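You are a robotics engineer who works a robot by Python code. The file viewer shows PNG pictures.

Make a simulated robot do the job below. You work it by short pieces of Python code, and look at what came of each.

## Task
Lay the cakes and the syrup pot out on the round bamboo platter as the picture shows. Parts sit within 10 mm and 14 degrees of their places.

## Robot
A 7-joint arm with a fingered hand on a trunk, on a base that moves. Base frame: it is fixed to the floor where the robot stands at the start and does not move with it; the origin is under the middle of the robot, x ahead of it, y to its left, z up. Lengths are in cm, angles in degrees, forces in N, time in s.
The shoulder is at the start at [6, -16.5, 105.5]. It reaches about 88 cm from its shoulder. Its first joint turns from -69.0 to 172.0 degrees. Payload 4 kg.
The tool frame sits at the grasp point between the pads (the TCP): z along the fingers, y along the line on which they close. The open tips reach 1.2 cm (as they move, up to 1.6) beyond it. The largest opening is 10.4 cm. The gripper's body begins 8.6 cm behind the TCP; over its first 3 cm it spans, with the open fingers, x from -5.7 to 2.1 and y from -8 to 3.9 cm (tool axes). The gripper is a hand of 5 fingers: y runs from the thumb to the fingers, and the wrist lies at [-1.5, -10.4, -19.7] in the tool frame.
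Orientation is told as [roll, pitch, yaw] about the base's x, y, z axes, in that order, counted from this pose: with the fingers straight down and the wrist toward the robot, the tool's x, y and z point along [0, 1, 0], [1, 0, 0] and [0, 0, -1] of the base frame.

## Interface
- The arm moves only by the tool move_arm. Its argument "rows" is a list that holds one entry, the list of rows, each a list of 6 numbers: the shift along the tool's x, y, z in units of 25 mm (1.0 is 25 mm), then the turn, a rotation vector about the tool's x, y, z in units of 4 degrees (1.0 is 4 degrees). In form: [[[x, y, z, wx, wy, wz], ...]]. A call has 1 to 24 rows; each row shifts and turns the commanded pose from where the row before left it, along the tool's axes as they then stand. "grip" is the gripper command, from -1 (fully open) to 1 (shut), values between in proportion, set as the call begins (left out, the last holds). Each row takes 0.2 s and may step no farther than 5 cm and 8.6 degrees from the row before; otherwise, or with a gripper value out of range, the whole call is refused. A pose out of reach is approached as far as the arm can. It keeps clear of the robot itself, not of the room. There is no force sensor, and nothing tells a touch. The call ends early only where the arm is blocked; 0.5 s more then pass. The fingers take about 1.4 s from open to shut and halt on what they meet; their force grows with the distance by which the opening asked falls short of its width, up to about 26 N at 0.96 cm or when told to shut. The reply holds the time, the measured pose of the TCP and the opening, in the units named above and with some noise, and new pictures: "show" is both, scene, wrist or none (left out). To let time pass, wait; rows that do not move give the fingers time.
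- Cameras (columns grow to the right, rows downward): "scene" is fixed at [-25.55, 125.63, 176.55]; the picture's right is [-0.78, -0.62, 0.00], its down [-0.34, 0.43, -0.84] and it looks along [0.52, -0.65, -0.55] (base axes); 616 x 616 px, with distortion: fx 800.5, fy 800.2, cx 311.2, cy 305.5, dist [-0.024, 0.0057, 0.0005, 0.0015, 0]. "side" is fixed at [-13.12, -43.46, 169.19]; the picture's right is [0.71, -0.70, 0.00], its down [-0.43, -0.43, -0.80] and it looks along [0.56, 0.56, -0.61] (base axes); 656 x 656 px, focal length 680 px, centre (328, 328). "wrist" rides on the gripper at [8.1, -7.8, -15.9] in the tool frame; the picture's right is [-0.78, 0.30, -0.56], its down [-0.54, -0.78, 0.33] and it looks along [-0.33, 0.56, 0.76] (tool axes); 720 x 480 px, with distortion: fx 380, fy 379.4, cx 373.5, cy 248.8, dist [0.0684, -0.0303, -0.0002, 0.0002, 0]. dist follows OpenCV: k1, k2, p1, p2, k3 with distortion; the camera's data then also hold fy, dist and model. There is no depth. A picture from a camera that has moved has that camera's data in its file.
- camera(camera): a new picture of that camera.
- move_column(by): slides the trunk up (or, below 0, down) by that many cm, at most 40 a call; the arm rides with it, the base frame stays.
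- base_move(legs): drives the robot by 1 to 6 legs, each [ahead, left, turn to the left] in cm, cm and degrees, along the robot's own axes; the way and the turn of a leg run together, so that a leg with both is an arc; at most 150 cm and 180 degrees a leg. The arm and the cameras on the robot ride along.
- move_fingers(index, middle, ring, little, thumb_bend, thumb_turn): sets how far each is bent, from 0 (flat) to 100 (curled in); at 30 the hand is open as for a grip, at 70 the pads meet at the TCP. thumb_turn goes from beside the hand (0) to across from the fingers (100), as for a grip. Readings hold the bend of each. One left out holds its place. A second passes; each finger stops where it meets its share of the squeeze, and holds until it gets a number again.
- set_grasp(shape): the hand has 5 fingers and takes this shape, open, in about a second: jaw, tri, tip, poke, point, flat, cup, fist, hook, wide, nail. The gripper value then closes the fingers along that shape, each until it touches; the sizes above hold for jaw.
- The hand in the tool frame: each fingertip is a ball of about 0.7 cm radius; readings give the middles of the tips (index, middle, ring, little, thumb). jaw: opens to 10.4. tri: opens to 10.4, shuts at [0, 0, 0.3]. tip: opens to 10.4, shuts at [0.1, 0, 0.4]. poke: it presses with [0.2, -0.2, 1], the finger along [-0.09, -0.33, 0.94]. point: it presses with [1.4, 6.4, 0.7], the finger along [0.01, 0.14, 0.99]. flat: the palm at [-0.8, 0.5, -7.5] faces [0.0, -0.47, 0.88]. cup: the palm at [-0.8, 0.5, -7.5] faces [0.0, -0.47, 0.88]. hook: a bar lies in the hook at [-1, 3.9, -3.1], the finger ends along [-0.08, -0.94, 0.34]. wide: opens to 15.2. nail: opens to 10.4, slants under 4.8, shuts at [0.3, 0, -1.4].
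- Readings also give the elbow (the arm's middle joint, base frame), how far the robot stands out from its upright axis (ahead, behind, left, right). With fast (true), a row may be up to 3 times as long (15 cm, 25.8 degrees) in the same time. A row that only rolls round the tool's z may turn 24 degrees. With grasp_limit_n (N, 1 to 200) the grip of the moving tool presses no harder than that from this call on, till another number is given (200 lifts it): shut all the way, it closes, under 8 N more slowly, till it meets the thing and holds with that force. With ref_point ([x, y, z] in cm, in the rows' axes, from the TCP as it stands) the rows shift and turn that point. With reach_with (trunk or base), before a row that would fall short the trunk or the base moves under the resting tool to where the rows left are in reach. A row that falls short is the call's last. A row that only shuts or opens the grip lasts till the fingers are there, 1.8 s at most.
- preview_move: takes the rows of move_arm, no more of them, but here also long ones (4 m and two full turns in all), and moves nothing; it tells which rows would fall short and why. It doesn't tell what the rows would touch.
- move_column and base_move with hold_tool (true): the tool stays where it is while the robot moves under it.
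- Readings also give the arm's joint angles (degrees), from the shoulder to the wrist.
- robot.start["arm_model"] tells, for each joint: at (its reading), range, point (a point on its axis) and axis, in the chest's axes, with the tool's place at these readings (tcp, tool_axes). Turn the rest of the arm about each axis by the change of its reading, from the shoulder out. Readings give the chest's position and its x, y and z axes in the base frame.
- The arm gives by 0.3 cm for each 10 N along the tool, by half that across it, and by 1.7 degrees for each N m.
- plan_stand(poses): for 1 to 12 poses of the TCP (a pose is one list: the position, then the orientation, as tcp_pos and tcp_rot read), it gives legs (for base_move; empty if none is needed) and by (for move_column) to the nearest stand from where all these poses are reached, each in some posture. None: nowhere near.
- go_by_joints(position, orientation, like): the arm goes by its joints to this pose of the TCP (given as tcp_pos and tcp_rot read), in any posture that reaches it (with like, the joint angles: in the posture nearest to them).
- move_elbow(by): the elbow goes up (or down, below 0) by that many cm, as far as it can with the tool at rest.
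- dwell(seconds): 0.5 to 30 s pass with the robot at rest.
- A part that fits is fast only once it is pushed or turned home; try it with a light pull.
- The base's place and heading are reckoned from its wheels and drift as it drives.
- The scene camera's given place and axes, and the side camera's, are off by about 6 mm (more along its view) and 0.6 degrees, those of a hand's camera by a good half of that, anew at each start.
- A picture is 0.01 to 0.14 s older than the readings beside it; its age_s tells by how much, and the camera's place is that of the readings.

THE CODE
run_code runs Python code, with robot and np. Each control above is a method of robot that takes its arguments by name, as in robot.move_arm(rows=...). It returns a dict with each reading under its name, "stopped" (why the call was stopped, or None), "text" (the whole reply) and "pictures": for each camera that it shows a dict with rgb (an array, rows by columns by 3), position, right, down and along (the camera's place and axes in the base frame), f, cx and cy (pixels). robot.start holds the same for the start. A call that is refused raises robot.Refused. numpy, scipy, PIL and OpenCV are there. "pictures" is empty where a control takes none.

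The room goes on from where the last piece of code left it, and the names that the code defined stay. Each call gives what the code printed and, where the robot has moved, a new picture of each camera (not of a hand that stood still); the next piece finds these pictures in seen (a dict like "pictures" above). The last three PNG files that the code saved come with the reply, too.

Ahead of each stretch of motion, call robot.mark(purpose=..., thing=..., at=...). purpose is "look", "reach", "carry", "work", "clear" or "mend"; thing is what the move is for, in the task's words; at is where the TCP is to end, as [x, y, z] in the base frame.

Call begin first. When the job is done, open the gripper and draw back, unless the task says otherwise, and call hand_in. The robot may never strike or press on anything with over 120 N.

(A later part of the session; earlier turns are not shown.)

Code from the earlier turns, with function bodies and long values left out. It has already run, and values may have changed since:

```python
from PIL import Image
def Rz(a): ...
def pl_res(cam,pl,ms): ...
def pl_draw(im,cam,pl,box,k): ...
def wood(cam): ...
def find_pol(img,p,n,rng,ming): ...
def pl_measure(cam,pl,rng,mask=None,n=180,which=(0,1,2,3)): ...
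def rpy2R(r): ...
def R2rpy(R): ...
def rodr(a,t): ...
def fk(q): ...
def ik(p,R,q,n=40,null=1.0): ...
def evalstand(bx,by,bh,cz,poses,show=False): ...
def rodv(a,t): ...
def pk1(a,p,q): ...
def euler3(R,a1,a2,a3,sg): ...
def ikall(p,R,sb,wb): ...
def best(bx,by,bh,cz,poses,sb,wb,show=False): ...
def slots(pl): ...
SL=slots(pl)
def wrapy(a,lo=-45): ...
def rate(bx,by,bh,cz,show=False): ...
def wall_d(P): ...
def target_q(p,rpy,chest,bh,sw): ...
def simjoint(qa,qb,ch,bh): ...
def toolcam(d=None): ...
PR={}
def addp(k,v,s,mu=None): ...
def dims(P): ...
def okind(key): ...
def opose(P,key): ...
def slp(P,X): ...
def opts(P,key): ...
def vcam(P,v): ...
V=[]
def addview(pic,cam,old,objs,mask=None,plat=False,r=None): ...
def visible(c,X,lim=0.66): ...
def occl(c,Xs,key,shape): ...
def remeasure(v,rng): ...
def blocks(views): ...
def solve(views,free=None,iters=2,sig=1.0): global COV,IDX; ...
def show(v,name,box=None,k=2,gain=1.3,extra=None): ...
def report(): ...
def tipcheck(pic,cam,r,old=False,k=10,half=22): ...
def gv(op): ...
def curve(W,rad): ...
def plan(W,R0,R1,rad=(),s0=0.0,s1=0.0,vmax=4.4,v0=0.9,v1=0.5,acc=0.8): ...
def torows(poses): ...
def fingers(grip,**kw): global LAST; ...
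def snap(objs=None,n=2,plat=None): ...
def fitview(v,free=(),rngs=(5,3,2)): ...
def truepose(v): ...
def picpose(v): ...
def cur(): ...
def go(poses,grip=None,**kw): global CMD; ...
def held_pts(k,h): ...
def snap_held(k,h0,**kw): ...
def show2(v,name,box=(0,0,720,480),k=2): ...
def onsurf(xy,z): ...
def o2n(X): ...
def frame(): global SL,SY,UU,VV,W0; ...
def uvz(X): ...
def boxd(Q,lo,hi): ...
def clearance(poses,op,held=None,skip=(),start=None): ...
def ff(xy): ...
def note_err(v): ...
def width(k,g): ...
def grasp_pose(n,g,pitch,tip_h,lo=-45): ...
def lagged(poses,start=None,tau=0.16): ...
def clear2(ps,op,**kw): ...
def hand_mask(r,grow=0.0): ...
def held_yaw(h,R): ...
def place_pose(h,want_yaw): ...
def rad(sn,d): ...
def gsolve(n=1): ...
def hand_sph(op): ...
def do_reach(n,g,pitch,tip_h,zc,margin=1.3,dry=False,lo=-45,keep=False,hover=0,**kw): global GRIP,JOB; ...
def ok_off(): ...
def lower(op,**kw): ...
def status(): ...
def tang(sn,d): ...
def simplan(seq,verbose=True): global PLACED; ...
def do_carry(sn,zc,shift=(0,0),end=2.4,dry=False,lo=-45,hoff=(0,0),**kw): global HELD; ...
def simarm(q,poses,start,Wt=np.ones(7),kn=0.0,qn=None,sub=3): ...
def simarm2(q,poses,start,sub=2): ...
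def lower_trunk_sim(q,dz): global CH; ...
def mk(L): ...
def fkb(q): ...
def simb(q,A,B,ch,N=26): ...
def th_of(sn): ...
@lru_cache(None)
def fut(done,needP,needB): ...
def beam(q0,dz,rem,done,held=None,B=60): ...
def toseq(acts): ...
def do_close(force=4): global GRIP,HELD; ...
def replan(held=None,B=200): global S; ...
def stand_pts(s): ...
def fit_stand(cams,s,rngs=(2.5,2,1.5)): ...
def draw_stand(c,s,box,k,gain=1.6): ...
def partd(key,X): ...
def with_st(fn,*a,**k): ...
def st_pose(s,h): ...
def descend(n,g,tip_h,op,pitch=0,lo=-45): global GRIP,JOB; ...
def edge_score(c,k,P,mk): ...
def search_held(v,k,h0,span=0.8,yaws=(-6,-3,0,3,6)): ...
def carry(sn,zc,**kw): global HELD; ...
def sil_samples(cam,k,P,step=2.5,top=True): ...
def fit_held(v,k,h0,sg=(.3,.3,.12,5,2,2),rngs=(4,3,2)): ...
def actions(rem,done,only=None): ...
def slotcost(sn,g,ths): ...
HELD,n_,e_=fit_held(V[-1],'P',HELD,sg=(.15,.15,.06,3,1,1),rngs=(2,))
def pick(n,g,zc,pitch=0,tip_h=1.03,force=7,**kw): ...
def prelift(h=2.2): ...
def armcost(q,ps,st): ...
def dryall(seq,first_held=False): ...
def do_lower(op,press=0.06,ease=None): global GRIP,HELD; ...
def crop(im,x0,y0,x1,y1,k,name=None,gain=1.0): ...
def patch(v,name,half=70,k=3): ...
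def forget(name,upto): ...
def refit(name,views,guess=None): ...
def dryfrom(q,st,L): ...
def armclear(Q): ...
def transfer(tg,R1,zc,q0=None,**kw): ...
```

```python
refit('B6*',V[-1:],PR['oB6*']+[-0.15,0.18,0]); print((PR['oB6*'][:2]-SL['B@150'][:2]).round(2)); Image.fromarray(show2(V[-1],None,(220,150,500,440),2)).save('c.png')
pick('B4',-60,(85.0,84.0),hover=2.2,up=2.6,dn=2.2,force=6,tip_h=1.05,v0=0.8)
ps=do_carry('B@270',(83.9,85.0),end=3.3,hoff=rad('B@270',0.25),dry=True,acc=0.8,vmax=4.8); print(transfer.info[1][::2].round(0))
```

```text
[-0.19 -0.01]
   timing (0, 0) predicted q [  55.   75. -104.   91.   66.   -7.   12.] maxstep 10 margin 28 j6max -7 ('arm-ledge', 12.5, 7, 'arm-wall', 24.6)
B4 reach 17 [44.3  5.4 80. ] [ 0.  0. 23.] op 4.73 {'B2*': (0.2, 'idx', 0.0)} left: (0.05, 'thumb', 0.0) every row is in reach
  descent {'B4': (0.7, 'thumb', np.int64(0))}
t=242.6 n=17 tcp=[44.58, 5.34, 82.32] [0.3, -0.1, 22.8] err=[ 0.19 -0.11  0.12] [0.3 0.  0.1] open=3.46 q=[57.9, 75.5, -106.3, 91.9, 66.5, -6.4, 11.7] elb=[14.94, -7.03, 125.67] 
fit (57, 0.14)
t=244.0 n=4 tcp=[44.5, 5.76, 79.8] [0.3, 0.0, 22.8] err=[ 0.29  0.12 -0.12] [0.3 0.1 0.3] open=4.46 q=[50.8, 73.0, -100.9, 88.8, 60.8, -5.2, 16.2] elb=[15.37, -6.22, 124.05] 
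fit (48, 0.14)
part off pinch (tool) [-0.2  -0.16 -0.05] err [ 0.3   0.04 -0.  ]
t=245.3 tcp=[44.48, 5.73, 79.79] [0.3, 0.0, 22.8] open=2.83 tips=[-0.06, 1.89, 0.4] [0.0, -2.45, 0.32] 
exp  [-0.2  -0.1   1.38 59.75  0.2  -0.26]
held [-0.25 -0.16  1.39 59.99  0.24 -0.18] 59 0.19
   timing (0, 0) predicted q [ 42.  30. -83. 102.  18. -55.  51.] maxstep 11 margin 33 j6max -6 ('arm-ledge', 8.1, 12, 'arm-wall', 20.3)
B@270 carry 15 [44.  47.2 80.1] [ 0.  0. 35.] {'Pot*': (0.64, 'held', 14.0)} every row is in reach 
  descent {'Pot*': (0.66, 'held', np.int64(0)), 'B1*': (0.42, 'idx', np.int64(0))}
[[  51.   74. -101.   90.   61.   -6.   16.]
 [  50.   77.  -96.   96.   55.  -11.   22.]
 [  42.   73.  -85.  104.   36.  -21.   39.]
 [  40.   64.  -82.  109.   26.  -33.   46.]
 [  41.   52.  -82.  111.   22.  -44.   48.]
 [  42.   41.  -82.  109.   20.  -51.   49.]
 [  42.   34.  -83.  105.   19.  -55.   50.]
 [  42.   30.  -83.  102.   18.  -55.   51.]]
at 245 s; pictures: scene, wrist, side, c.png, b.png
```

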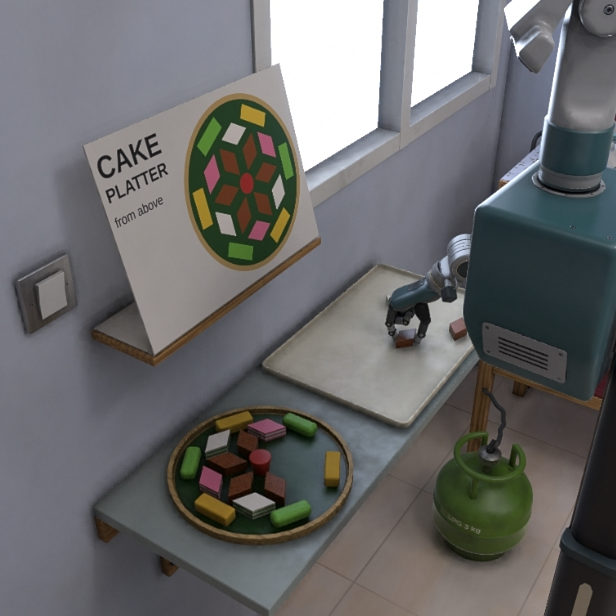

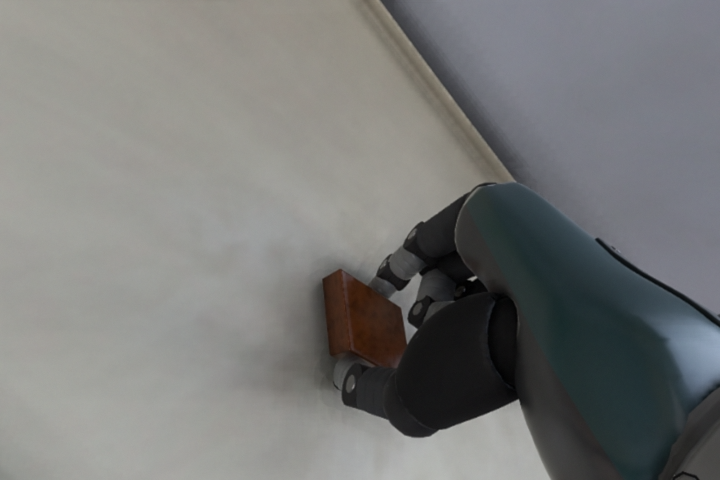

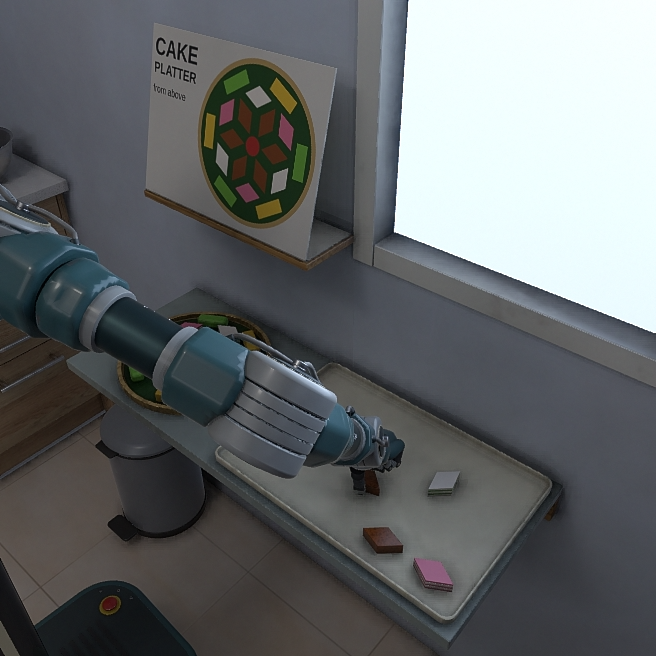

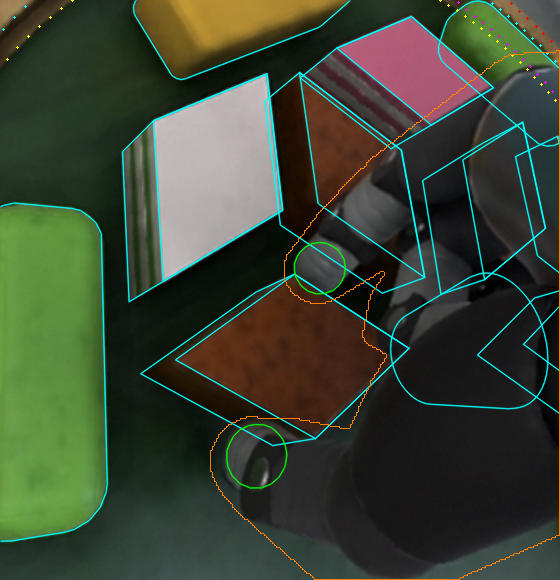

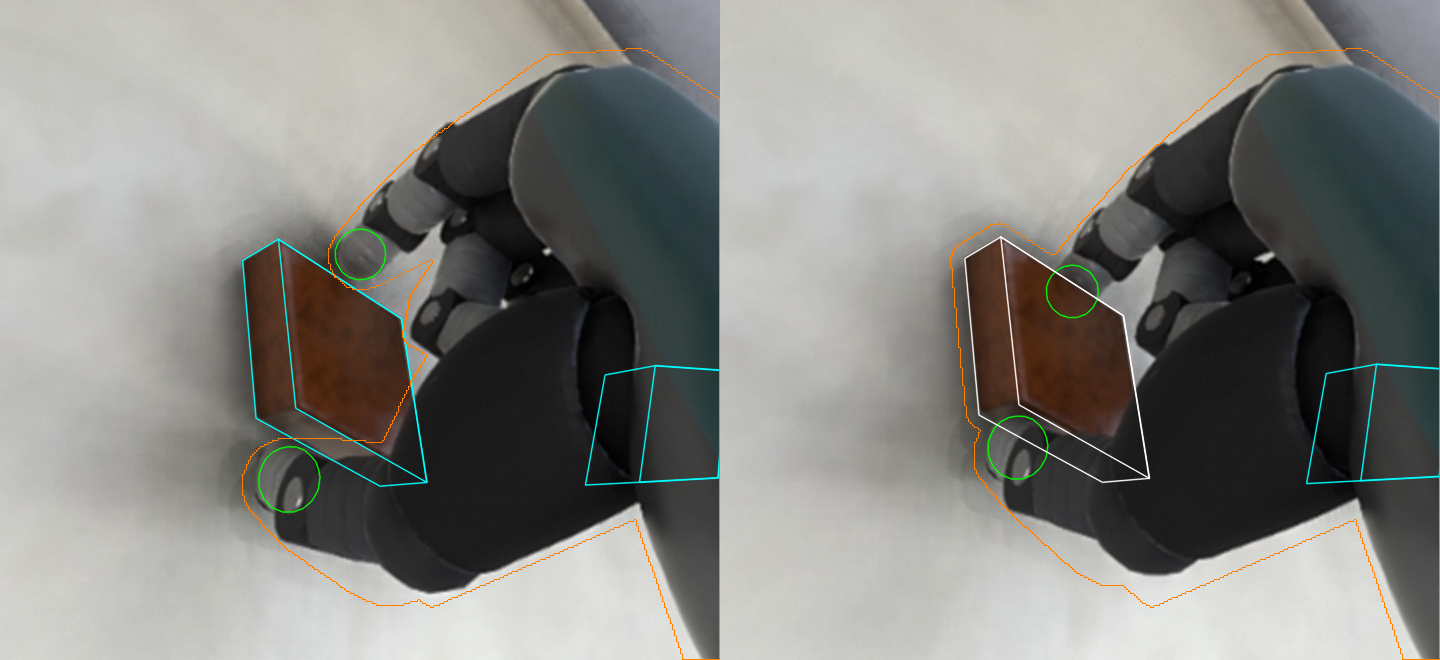

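```python
carry('B@270',(83.9,85.0),end=3.3,hoff=rad('B@270',0.25),vmax=4.8)
```

```text
timing (0, 0) predicted q [ 42.  30. -83. 102.  18. -55.  51.] maxstep 11 margin 33 j6max -6 ('arm-ledge', 8.1, 12, 'arm-wall', 20.3)
B@270 carry 15 [44.  47.2 80.1] [ 0.  0. 35.] {'Pot*': (0.64, 'held', 14.0)} every row is in reach 
  descent {'Pot*': (0.66, 'held', np.int64(0)), 'B1*': (0.42, 'idx', np.int64(0))}
t=249.5 n=15 tcp=[43.98, 47.0, 83.29] [0.3, 0.0, 34.6] err=[-0.15 -0.   -0.11] [ 0.2  0.2 -0. ] open=2.7 q=[40.3, 30.5, -81.8, 102.7, 17.0, -54.9, 49.8] elb=[25.74, 10.36, 108.88] 
held [-0.25 -0.12  1.45 60.43  0.8   0.27] 61 0.15
fit (755, 0.21)
err [-0.29 -0.11  0.  ] slip [-0.    0.04  0.06  0.44  0.56  0.45]
at 250 s; pictures: scene, wrist, side, a.png
```

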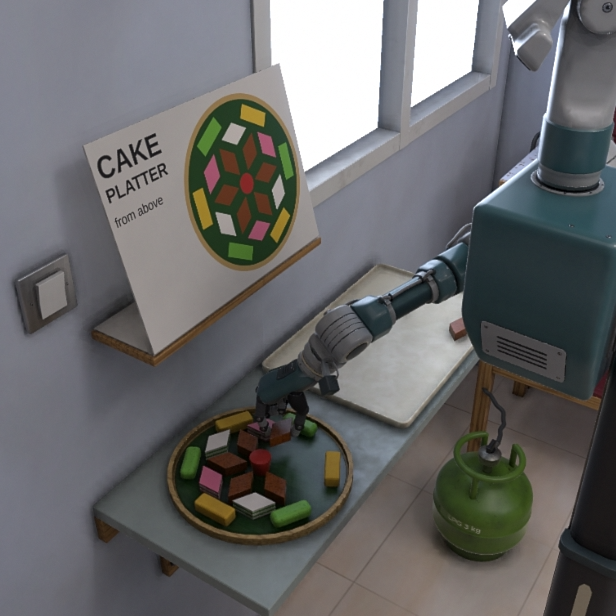

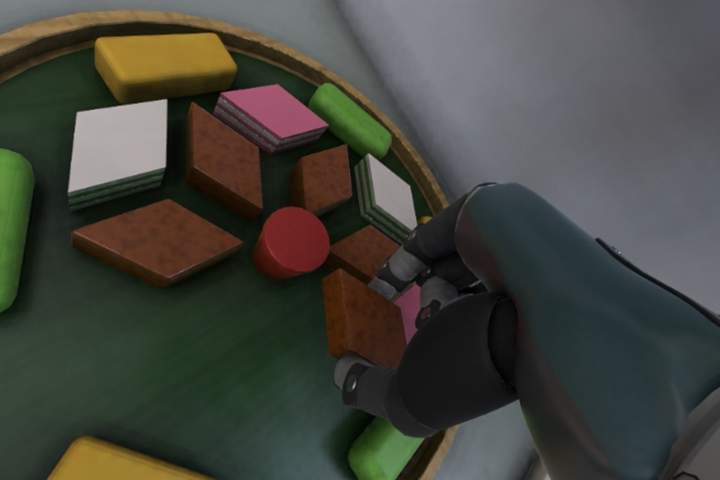

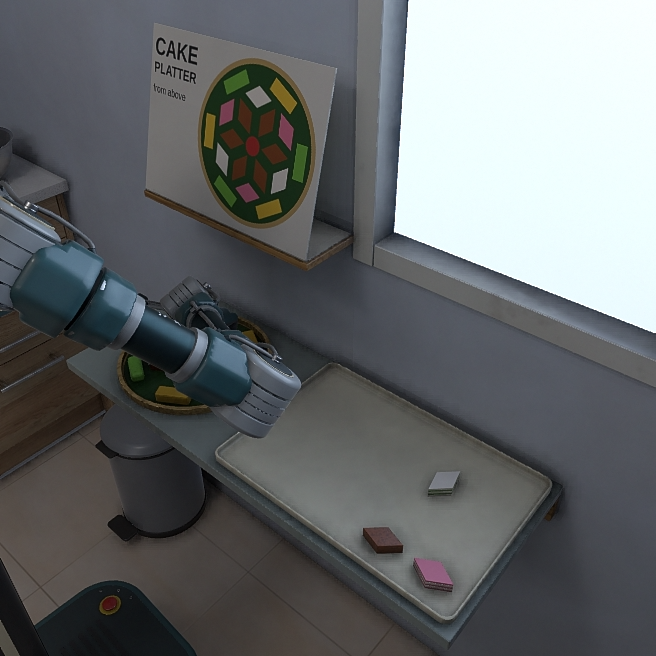

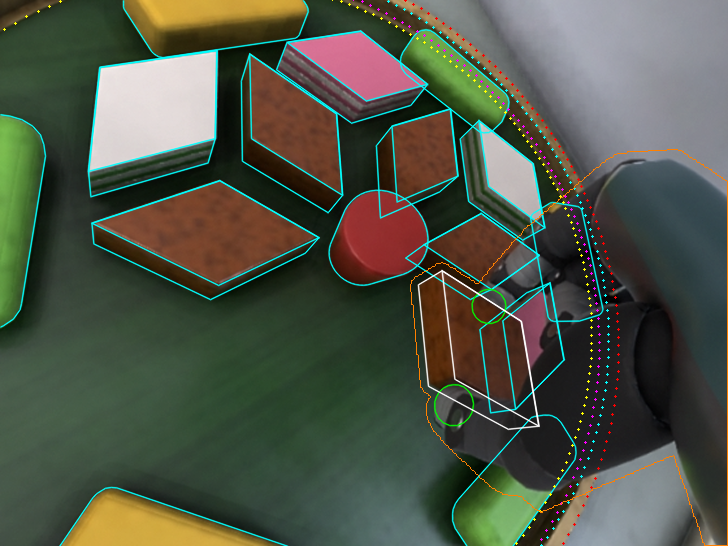

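```python
lower(3.75,press=0.05); gsolve(); status()
Image.fromarray(show2(V[-1],None,(220,150,500,440),3)).save('c.png')
ps=do_reach('P3',60,0,1.03,(85.0,84.0),dry=True,hover=2.2,up=2.6,dn=2.2); print(transfer.info[1][::3].round(0))
```

```text
lower [ 0.15  0.24 -3.27] turn -0.4 {'B1*': (0.34, 'idx', np.int64(0))}
t=250.8 n=5 tcp=[44.26, 47.32, 80.12] [0.3, 0.0, 34.6] err=[-0.03  0.08 -0.01] [0.2 0.2 0.4] open=2.7 q=[38.8, 28.5, -83.2, 96.7, 14.7, -50.4, 50.6] elb=[25.45, 10.91, 107.8] 
t=252.2 tcp=[44.28, 47.32, 80.17] [0.3, 0.0, 34.6] open=3.66 tips=[-0.02, 2.62, 0.46] [0.0, -2.68, 0.27] 
fit (747, 0.18)
B4 placed: off slot [0.1 0.1] deg 0.0
Pot* Pot     off [-0.01  0.02] = 0.02 cm, 0.0 deg
Y1*  Y@330   off [-0.21  0.14] = 0.25 cm, -0.1 deg
G1*  G@30    off [-0.14  0.05] = 0.15 cm, -0.2 deg
B1*  B@330   off [0.01 0.01] = 0.01 cm, -0.5 deg
W1*  W@0     off [ 0.32 -0.05] = 0.32 cm, -0.1 deg
B3*  B@30    off [0.06 0.01] = 0.06 cm, -1.3 deg
P4*  P@60    off [-0.05 -0.01] = 0.05 cm, 0.1 deg
B2*  B@90    off [-0.29  0.17] = 0.34 cm, 0.9 deg
Y3*  Y@90    off [ 0.2  -0.03] = 0.20 cm, 0.4 deg
G3*  G@270   off [ 0.21 -0.07] = 0.23 cm, 0.9 deg
W3*  W@120   off [0.01 0.05] = 0.06 cm, 0.2 deg
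Y2*  Y@210   off [-0.13 -0.02] = 0.13 cm, 0.5 deg
G2*  G@150   off [0.05 0.01] = 0.05 cm, -0.1 deg
P1*  P@300   off [-0.06  0.02] = 0.06 cm, -0.2 deg
B6*  B@150   off [-0.19  0.03] = 0.20 cm, 1.2 deg
B4*  B@270   off [0.1  0.11] = 0.14 cm, 0.0 deg
   timing (0, 0) predicted q [ 18.  85. -71.  85.  10. -15.  99.] maxstep 6 margin 28 j6max -15 ('arm-ledge', 8.2, 2, 'arm-wall', 20.2)
P3 reach 19 [ 38.2 -13.6  79.9] [  0.   0. -25.] op 4.73 {'P3': (0.82, 'idx', 18.0), 'B1*': (0.06, 'idx', 0.0)} left: (0.02, 'thumb', 0.0) every row is in reach
  descent {'P3': (0.7, 'thumb', np.int64(0))}
[[ 40.  29. -83.  98.  15. -52.  51.]
 [ 40.  37. -81. 108.  18. -56.  52.]
 [ 34.  56. -76. 115.  14. -50.  61.]
 [ 26.  72. -72. 115.  10. -42.  76.]
 [ 21.  83. -70. 106.   8. -32.  92.]
 [ 19.  87. -70.  93.  11. -21.  98.]
 [ 18.  85. -71.  85.  10. -15.  99.]]
at 252 s; pictures: scene, wrist, side, a.png, c.png
```

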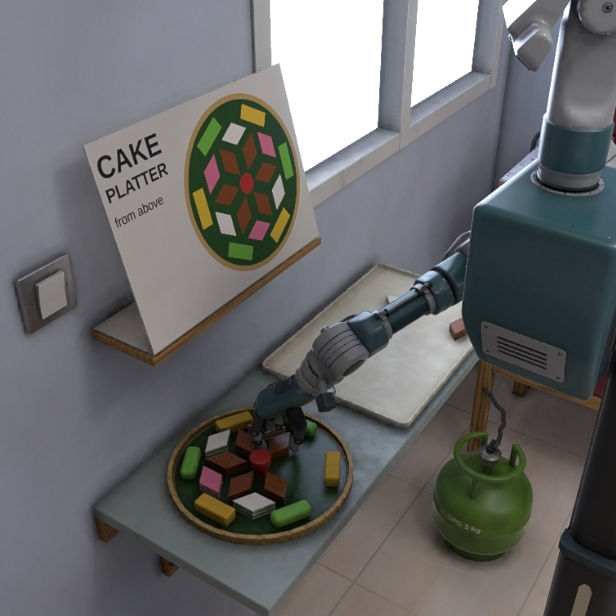

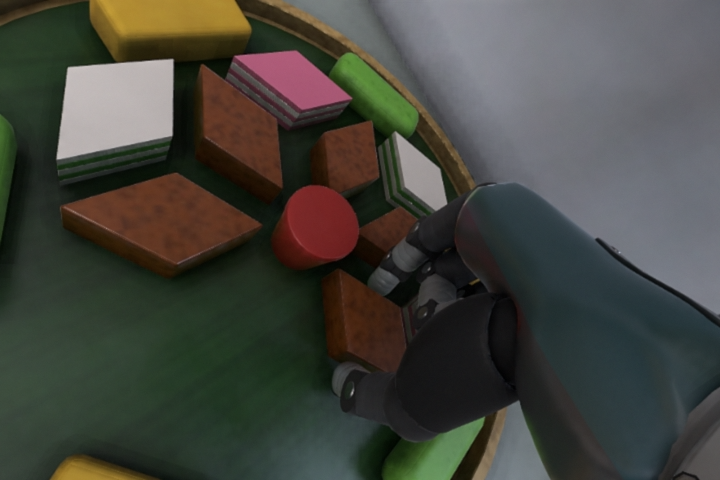

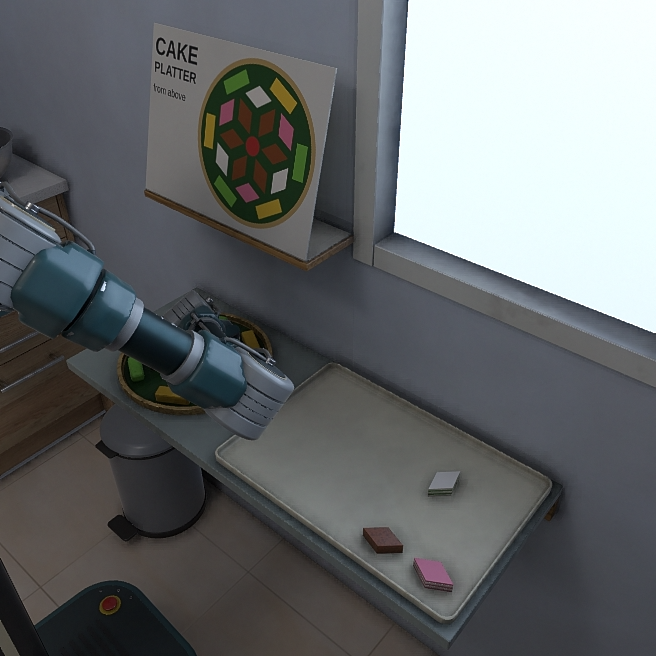

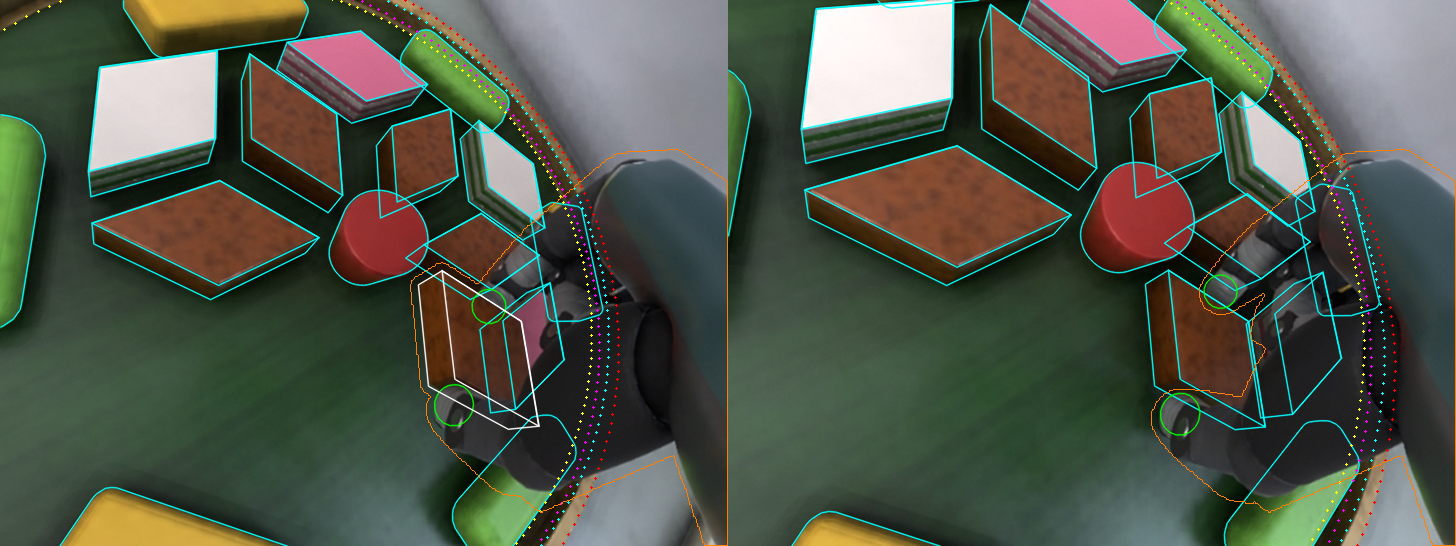

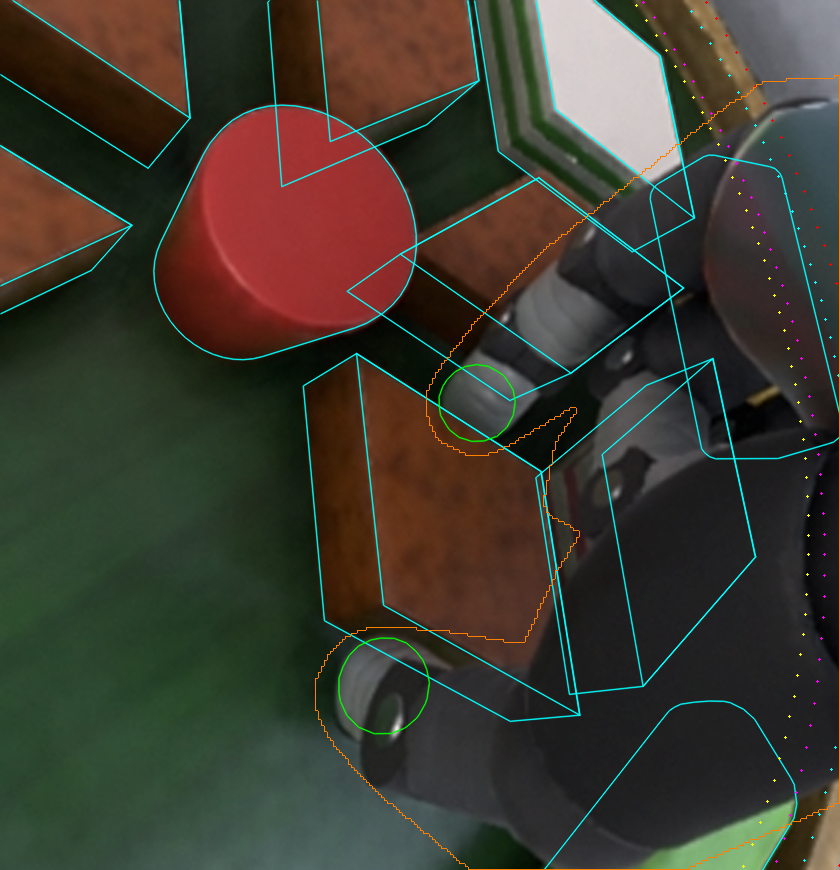

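```python
forget('B1*',int(V[-1]['id'])-1); refit('B1*',V[-1:],PR['oB1*']+[0.2,0.15,0]); print('B1',(PR['oB1*'][:2]-SL['B@330'][:2]).round(2))
pick('P3',60,(85.0,84.0),hover=2.2,up=2.6,dn=2.2,force=6,tip_h=1.03,v0=0.8)
for via in (None,[39,20,84.5],[42,22,84.5]):
    ps=do_carry('P@180',(84.3,84.3),end=2.6,dry=True,acc=0.8,vmax=4.8,via=via)
print(transfer.info[1][::2].round(0))
```

```text
B1 [0.25 0.17]
   timing (0, 0) predicted q [ 18.  85. -71.  85.  10. -15.  99.] maxstep 7 margin 28 j6max -15 ('arm-ledge', 8.2, 2, 'arm-wall', 20.2)
P3 reach 19 [ 38.2 -13.6  79.9] [  0.   0. -25.] op 4.73 {'P3': (0.82, 'idx', 18.0), 'B1*': (0.27, 'idx', 0.0)} left: (0.02, 'thumb', 0.0) every row is in reach
  descent {'P3': (0.7, 'thumb', np.int64(0))}
t=256.5 n=19 tcp=[38.32, -13.62, 81.97] [0.1, 0.0, -24.7] err=[ 0.16 -0.04 -0.17] [ 0.1 -0.   0.5] open=3.88 q=[14.0, 84.9, -66.2, 85.0, 10.5, -15.6, 98.3] elb=[8.38, -8.62, 127.19] 
fit (256, 0.14)
t=257.7 n=4 tcp=[38.23, -13.5, 79.96] [0.1, 0.0, -25.3] err=[ 0.02 -0.02 -0.11] [ 0.1 -0.   0.1] open=4.64 q=[12.8, 81.6, -65.3, 81.8, 8.1, -15.5, 99.8] elb=[8.59, -8.37, 125.41] 
fit (230, 0.13)
part off pinch (tool) [-0.03 -0.02  0.01] err [ 0.08 -0.06 -0.13]
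t=259.2 tcp=[38.19, -13.47, 79.96] [0.1, 0.0, -25.3] open=3.35 tips=[0.05, 2.3, 0.29] [0.03, -2.13, 0.31] 
exp  [ -0.04  -0.1    1.42 119.9   -0.02  -0.15]
held [  0.13  -0.14   1.43 119.56   0.1   -0.35] 74 0.09
   timing (0, 0) predicted q [  23.    7.  -78.   99.  -13. -105.   99.] maxstep 8 margin 8 j6max -15 ('arm-ledge', 18.2, 18, 'arm-wall', 30.7)
P@180 carry 21 [34.7 51.6 80.2] [  0.   0. -25.] {} every row is in reach 
  descent {}
   timing (0, 0) predicted q [  23.    7.  -79.   99.  -12. -105.  100.] maxstep 8 margin 8 j6max -15 ('arm-ledge', 16.9, 10, 'arm-wall', 29.5)
P@180 carry 21 [34.7 51.6 80.2] [  0.   0. -25.] {} every row is in reach 
  descent {}
   timing (0, 0) predicted q [  24.    7.  -79.   99.  -12. -105.  101.] maxstep 8 margin 8 j6max -15 ('arm-ledge', 14.3, 10, 'arm-wall', 26.9)
P@180 carry 21 [34.7 51.6 80.2] [  0.   0. -25.] {} every row is in reach 
  descent {}
[[  13.   83.  -66.   83.   10.  -15.   99.]
 [  15.   87.  -66.   90.   13.  -19.   97.]
 [  16.   86.  -65.  100.   12.  -30.   99.]
 [  17.   80.  -64.  110.   10.  -46.   98.]
 [  20.   69.  -64.  116.    9.  -62.   96.]
 [  23.   56.  -66.  118.    5.  -77.   95.]
 [  24.   42.  -69.  118.   -0.  -90.   96.]
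 [  24.   27.  -74.  114.   -6. -100.   97.]
 [  24.   17.  -77.  108.   -9. -105.   98.]
 [  24.    9.  -78.  103.  -11. -107.   99.]
 [  24.    7.  -79.   99.  -12. -105.  101.]]
at 259 s; pictures: scene, wrist, side, b.png
```

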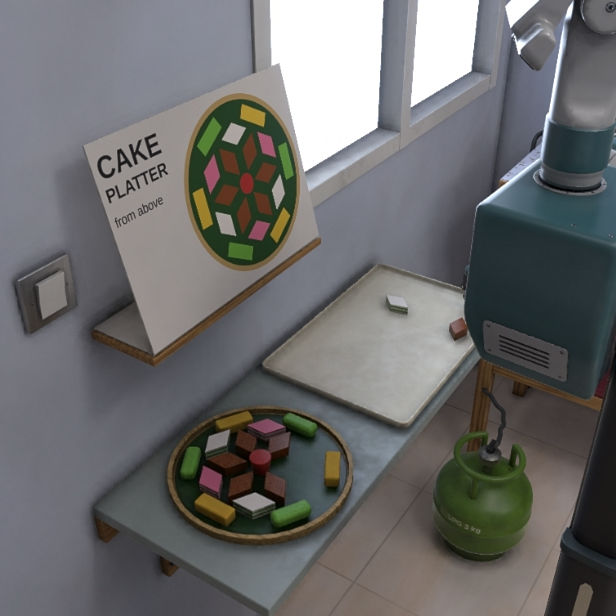

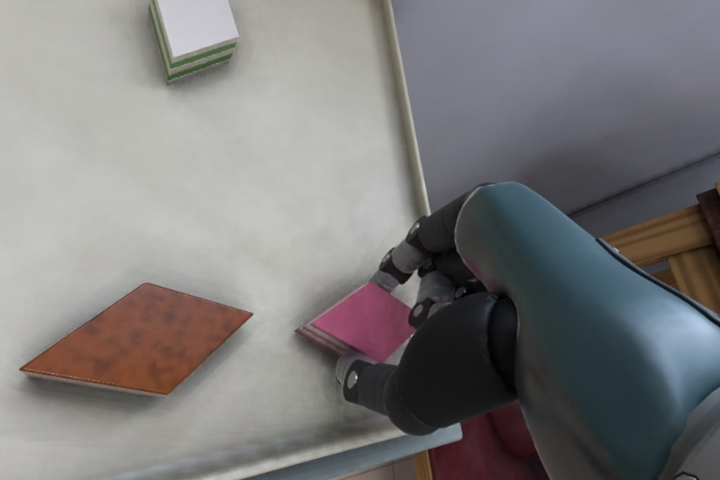

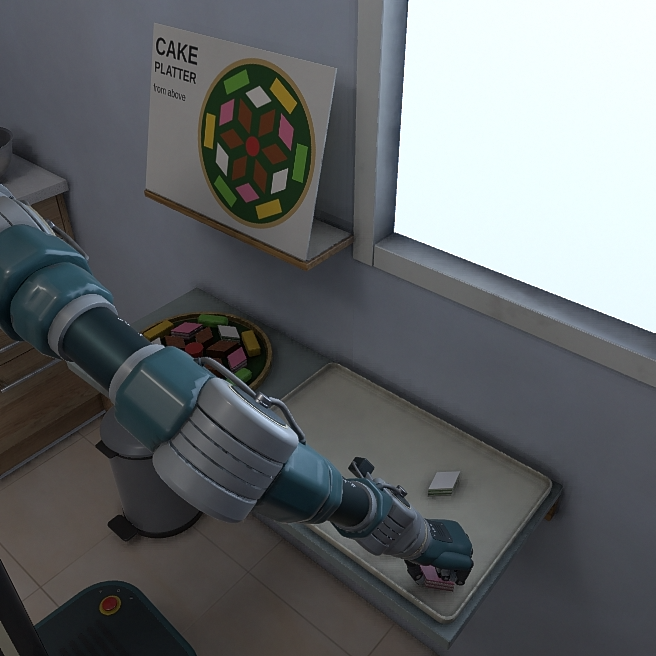

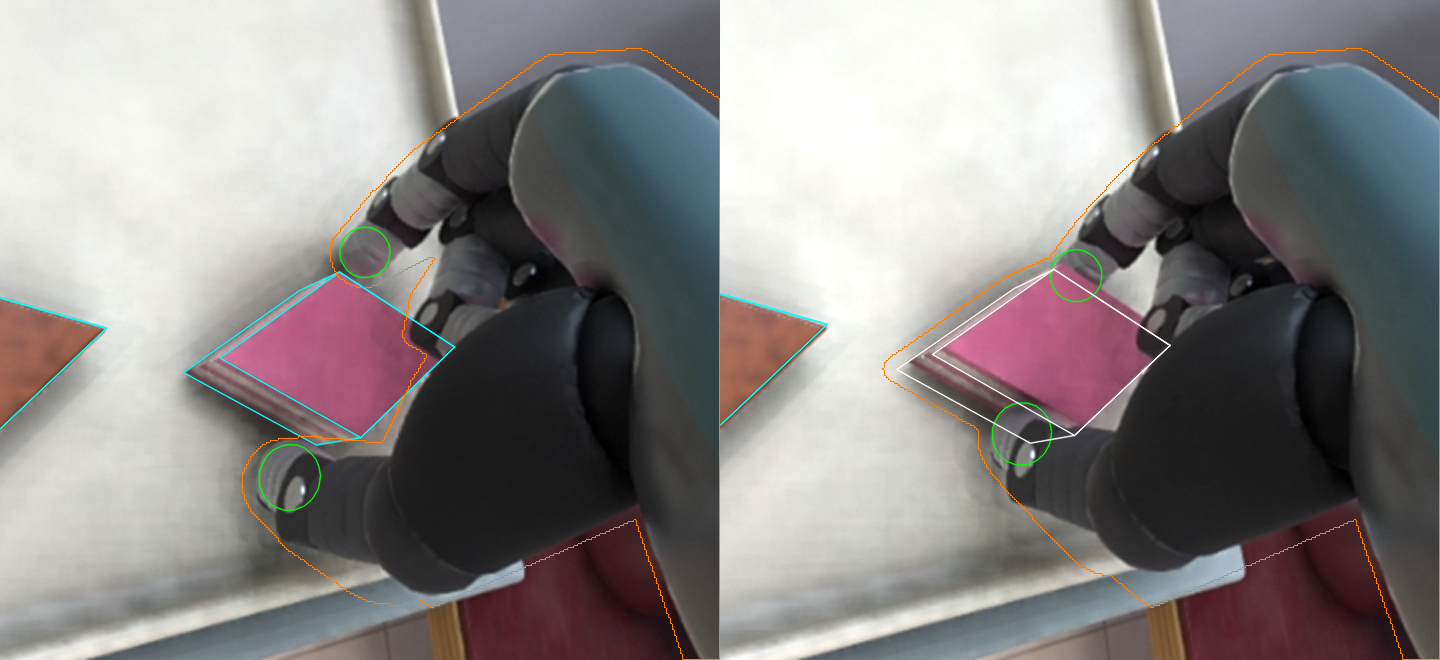

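```python
h=HELD.copy(); h[:2]=[-0.04,0.15]
HELD,n_,e_=fit_held(V[-1],'P',h,sg=(.15,.15,.05,3,.6,.6),rngs=(3,2)); print(HELD.round(2),n_,e_)
V[-1]['held']=('P',HELD) if isinstance(V[-1].get('held'),tuple) else V[-1].get('held')
Image.fromarray(show2(V[-1],None,(250,200,480,440),4)).save('a.png')
```

```text
[ -0.04   0.14   1.43 119.66   0.36  -0.42] 84 0.06
at 259 s; pictures: a.png
```

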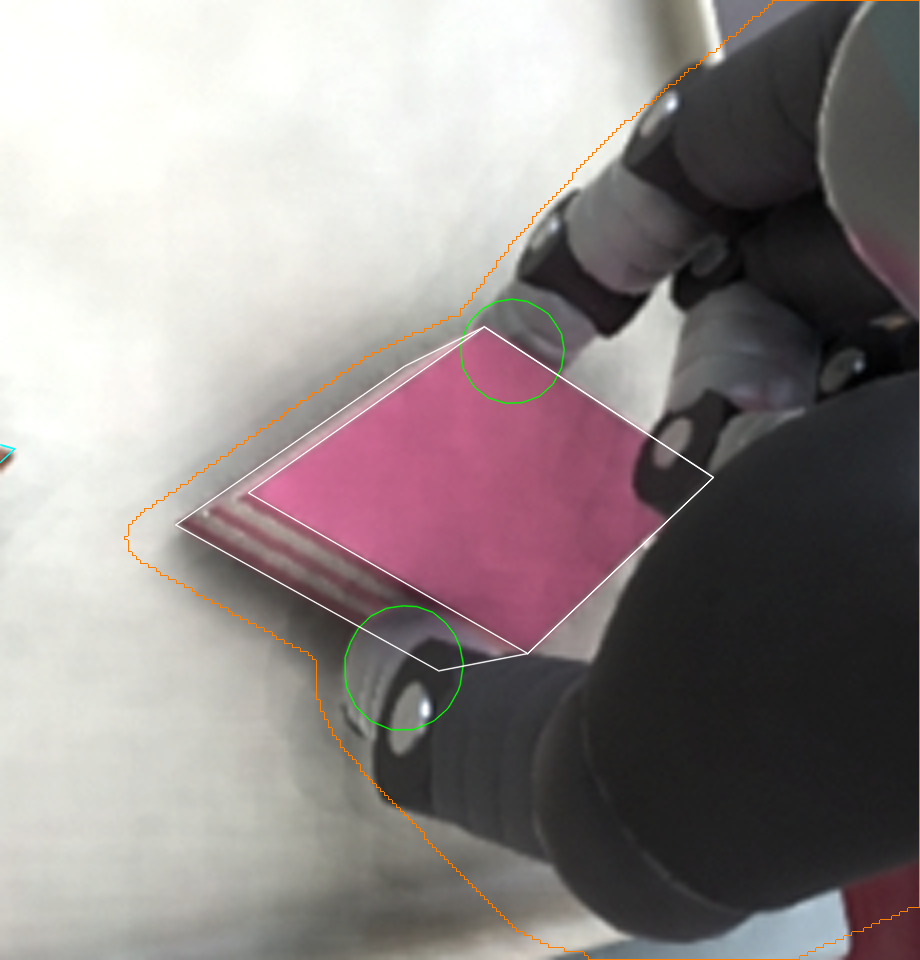

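```python
JOB['h0']=HELD.copy(); JOB['w']=3.1
carry('P@180',(84.3,84.4),end=2.6,vmax=4.8)
tg,R1=place_pose(HELD,JOB['pyaw']); print({op_:clearance([(tg,R1)],op_,start=(tg+[0,0,2.5],R1)) for op_ in (3.2,4.0,4.73)})
```

```text
timing (0, 0) predicted q [  23.    6.  -78.   99.  -13. -105.  100.] maxstep 9 margin 8 j6max -15 ('arm-ledge', 18.4, 17, 'arm-wall', 30.9)
P@180 carry 21 [34.5 51.9 80.1] [  0.   0. -25.] {} every row is in reach 
  descent {'G2*': (0.86, 'thumb', np.int64(0))}
t=263.8 n=21 tcp=[34.57, 52.14, 82.6] [0.1, 0.0, -24.9] err=[-0.07  0.09 -0.13] [ 0.1 -0.   0.1] open=3.38 q=[24.8, 6.7, -81.2, 98.5, -10.6, -105.7, 102.3] elb=[20.06, 23.52, 101.05] 
held [ -0.01   0.12   1.41 119.75   0.07  -0.22] 65 0.11
fit (971, 0.17)
err [-0.14  0.1  -0.05] slip [ 0.03 -0.02 -0.02  0.09 -0.29  0.2 ]
{3.2: {'G2*': (0.86, 'thumb', np.int64(0))}, 4.0: {'G2*': (0.72, 'thumb', np.int64(0))}, 4.73: {'G2*': (0.62, 'thumb', np.int64(0))}}
at 264 s; pictures: scene, wrist, side, a.png
```

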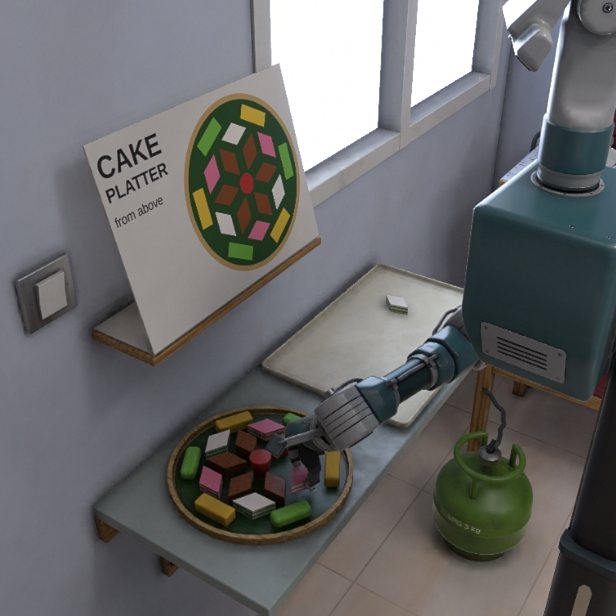

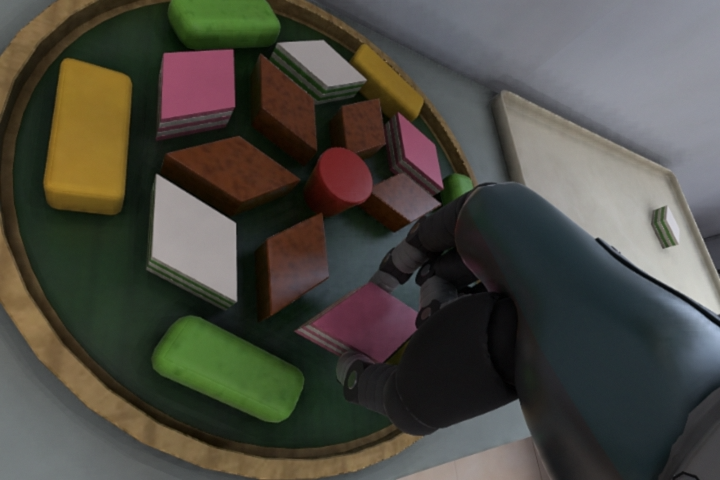

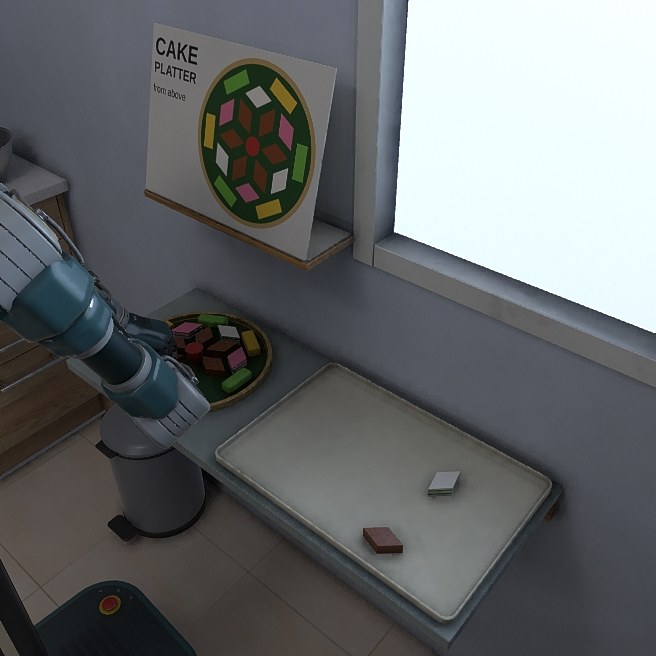

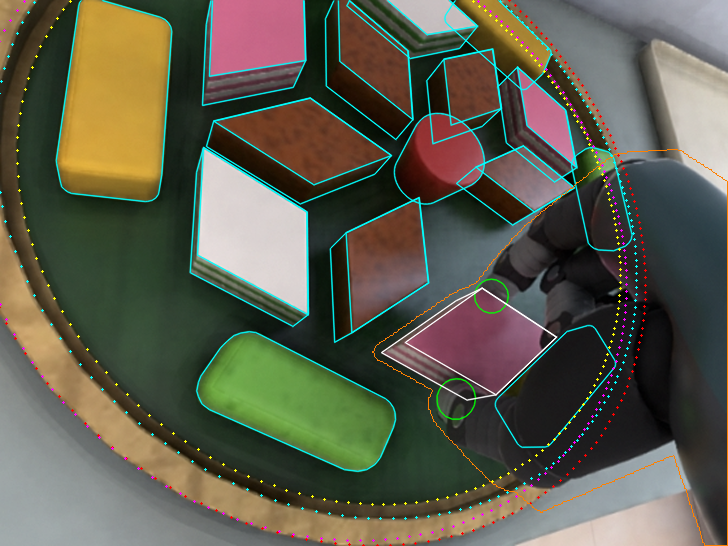

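```python
lower(4.73); gsolve(); status()
ps=do_reach('B5',60,0,1.05,(84.4,84.0),dry=True,up=2.4,dn=2.2); print(transfer.info[1][::3].round(0))
```

```text
lower [-0.01 -0.26 -2.61] turn -0.3 {'G2*': (0.64, 'thumb', np.int64(0))}
t=265.3 n=5 tcp=[34.55, 51.99, 80.27] [0.1, 0.1, -25.3] err=[-0.08  0.2   0.15] [0.1 0.  0. ] open=3.24 q=[23.5, 6.8, -81.3, 94.8, -11.5, -102.1, 103.7] elb=[19.14, 23.65, 101.31] 
t=267.1 tcp=[34.55, 51.94, 80.29] [0.1, 0.0, -25.3] open=4.66 tips=[-0.02, 3.0, 0.36] [-0.02, -3.14, 0.28] 
fit (993, 0.16)
P3 placed: off slot [-0.02 -0.1 ] deg -1.5
Pot* Pot     off [-0.01  0.01] = 0.02 cm, 0.0 deg
Y1*  Y@330   off [-0.21  0.13] = 0.25 cm, -0.1 deg
G1*  G@30    off [-0.14  0.04] = 0.14 cm, -0.2 deg
B1*  B@330   off [0.25 0.15] = 0.29 cm, -1.0 deg
W1*  W@0     off [ 0.32 -0.06] = 0.33 cm, -0.1 deg
B3*  B@30    off [0.06 0.  ] = 0.06 cm, -1.3 deg
P4*  P@60    off [-0.05 -0.01] = 0.05 cm, 0.1 deg
B2*  B@90    off [-0.3   0.16] = 0.34 cm, 1.0 deg
Y3*  Y@90    off [ 0.19 -0.03] = 0.19 cm, 0.4 deg
G3*  G@270   off [ 0.21 -0.07] = 0.22 cm, 1.0 deg
W3*  W@120   off [0.01 0.05] = 0.05 cm, 0.2 deg
Y2*  Y@210   off [-0.13 -0.03] = 0.14 cm, 0.5 deg
G2*  G@150   off [0.04 0.01] = 0.04 cm, -0.1 deg
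P1*  P@300   off [-0.06  0.01] = 0.06 cm, -0.2 deg
B6*  B@150   off [-0.2   0.03] = 0.20 cm, 1.3 deg
B4*  B@270   off [0.11 0.1 ] = 0.15 cm, 0.1 deg
P3*  P@180   off [-0.02 -0.11] = 0.11 cm, -1.5 deg
   timing (0, 0) predicted q [ 17.  82. -73.  94.  -6. -21. 105.] maxstep 10 margin 8 j6max -21 ('arm-ledge', 18.4, 2, 'arm-wall', 30.9)
B5 reach 19 [37.5 -4.4 80. ] [  0.   0. -13.] op 4.73 {'B5': (0.63, 'idx', 18.0), 'G2*': (0.67, 'thumb', 0.0)} left: (0.7, 'idx', 0.0) every row is in reach
[[  24.    7.  -81.   96.  -11. -103.  103.]
 [  25.   16.  -79.  109.   -9. -107.  100.]
 [  23.   41.  -76.  122.   -5.  -94.   99.]
 [  21.   66.  -73.  124.   -0.  -69.   99.]
 [  20.   83.  -73.  114.    1.  -41.  100.]
 [  19.   87.  -73.  100.   -1.  -22.  101.]
 [  17.   82.  -73.   94.   -6.  -21.  105.]]
at 267 s; pictures: scene, wrist, side, a.png
```

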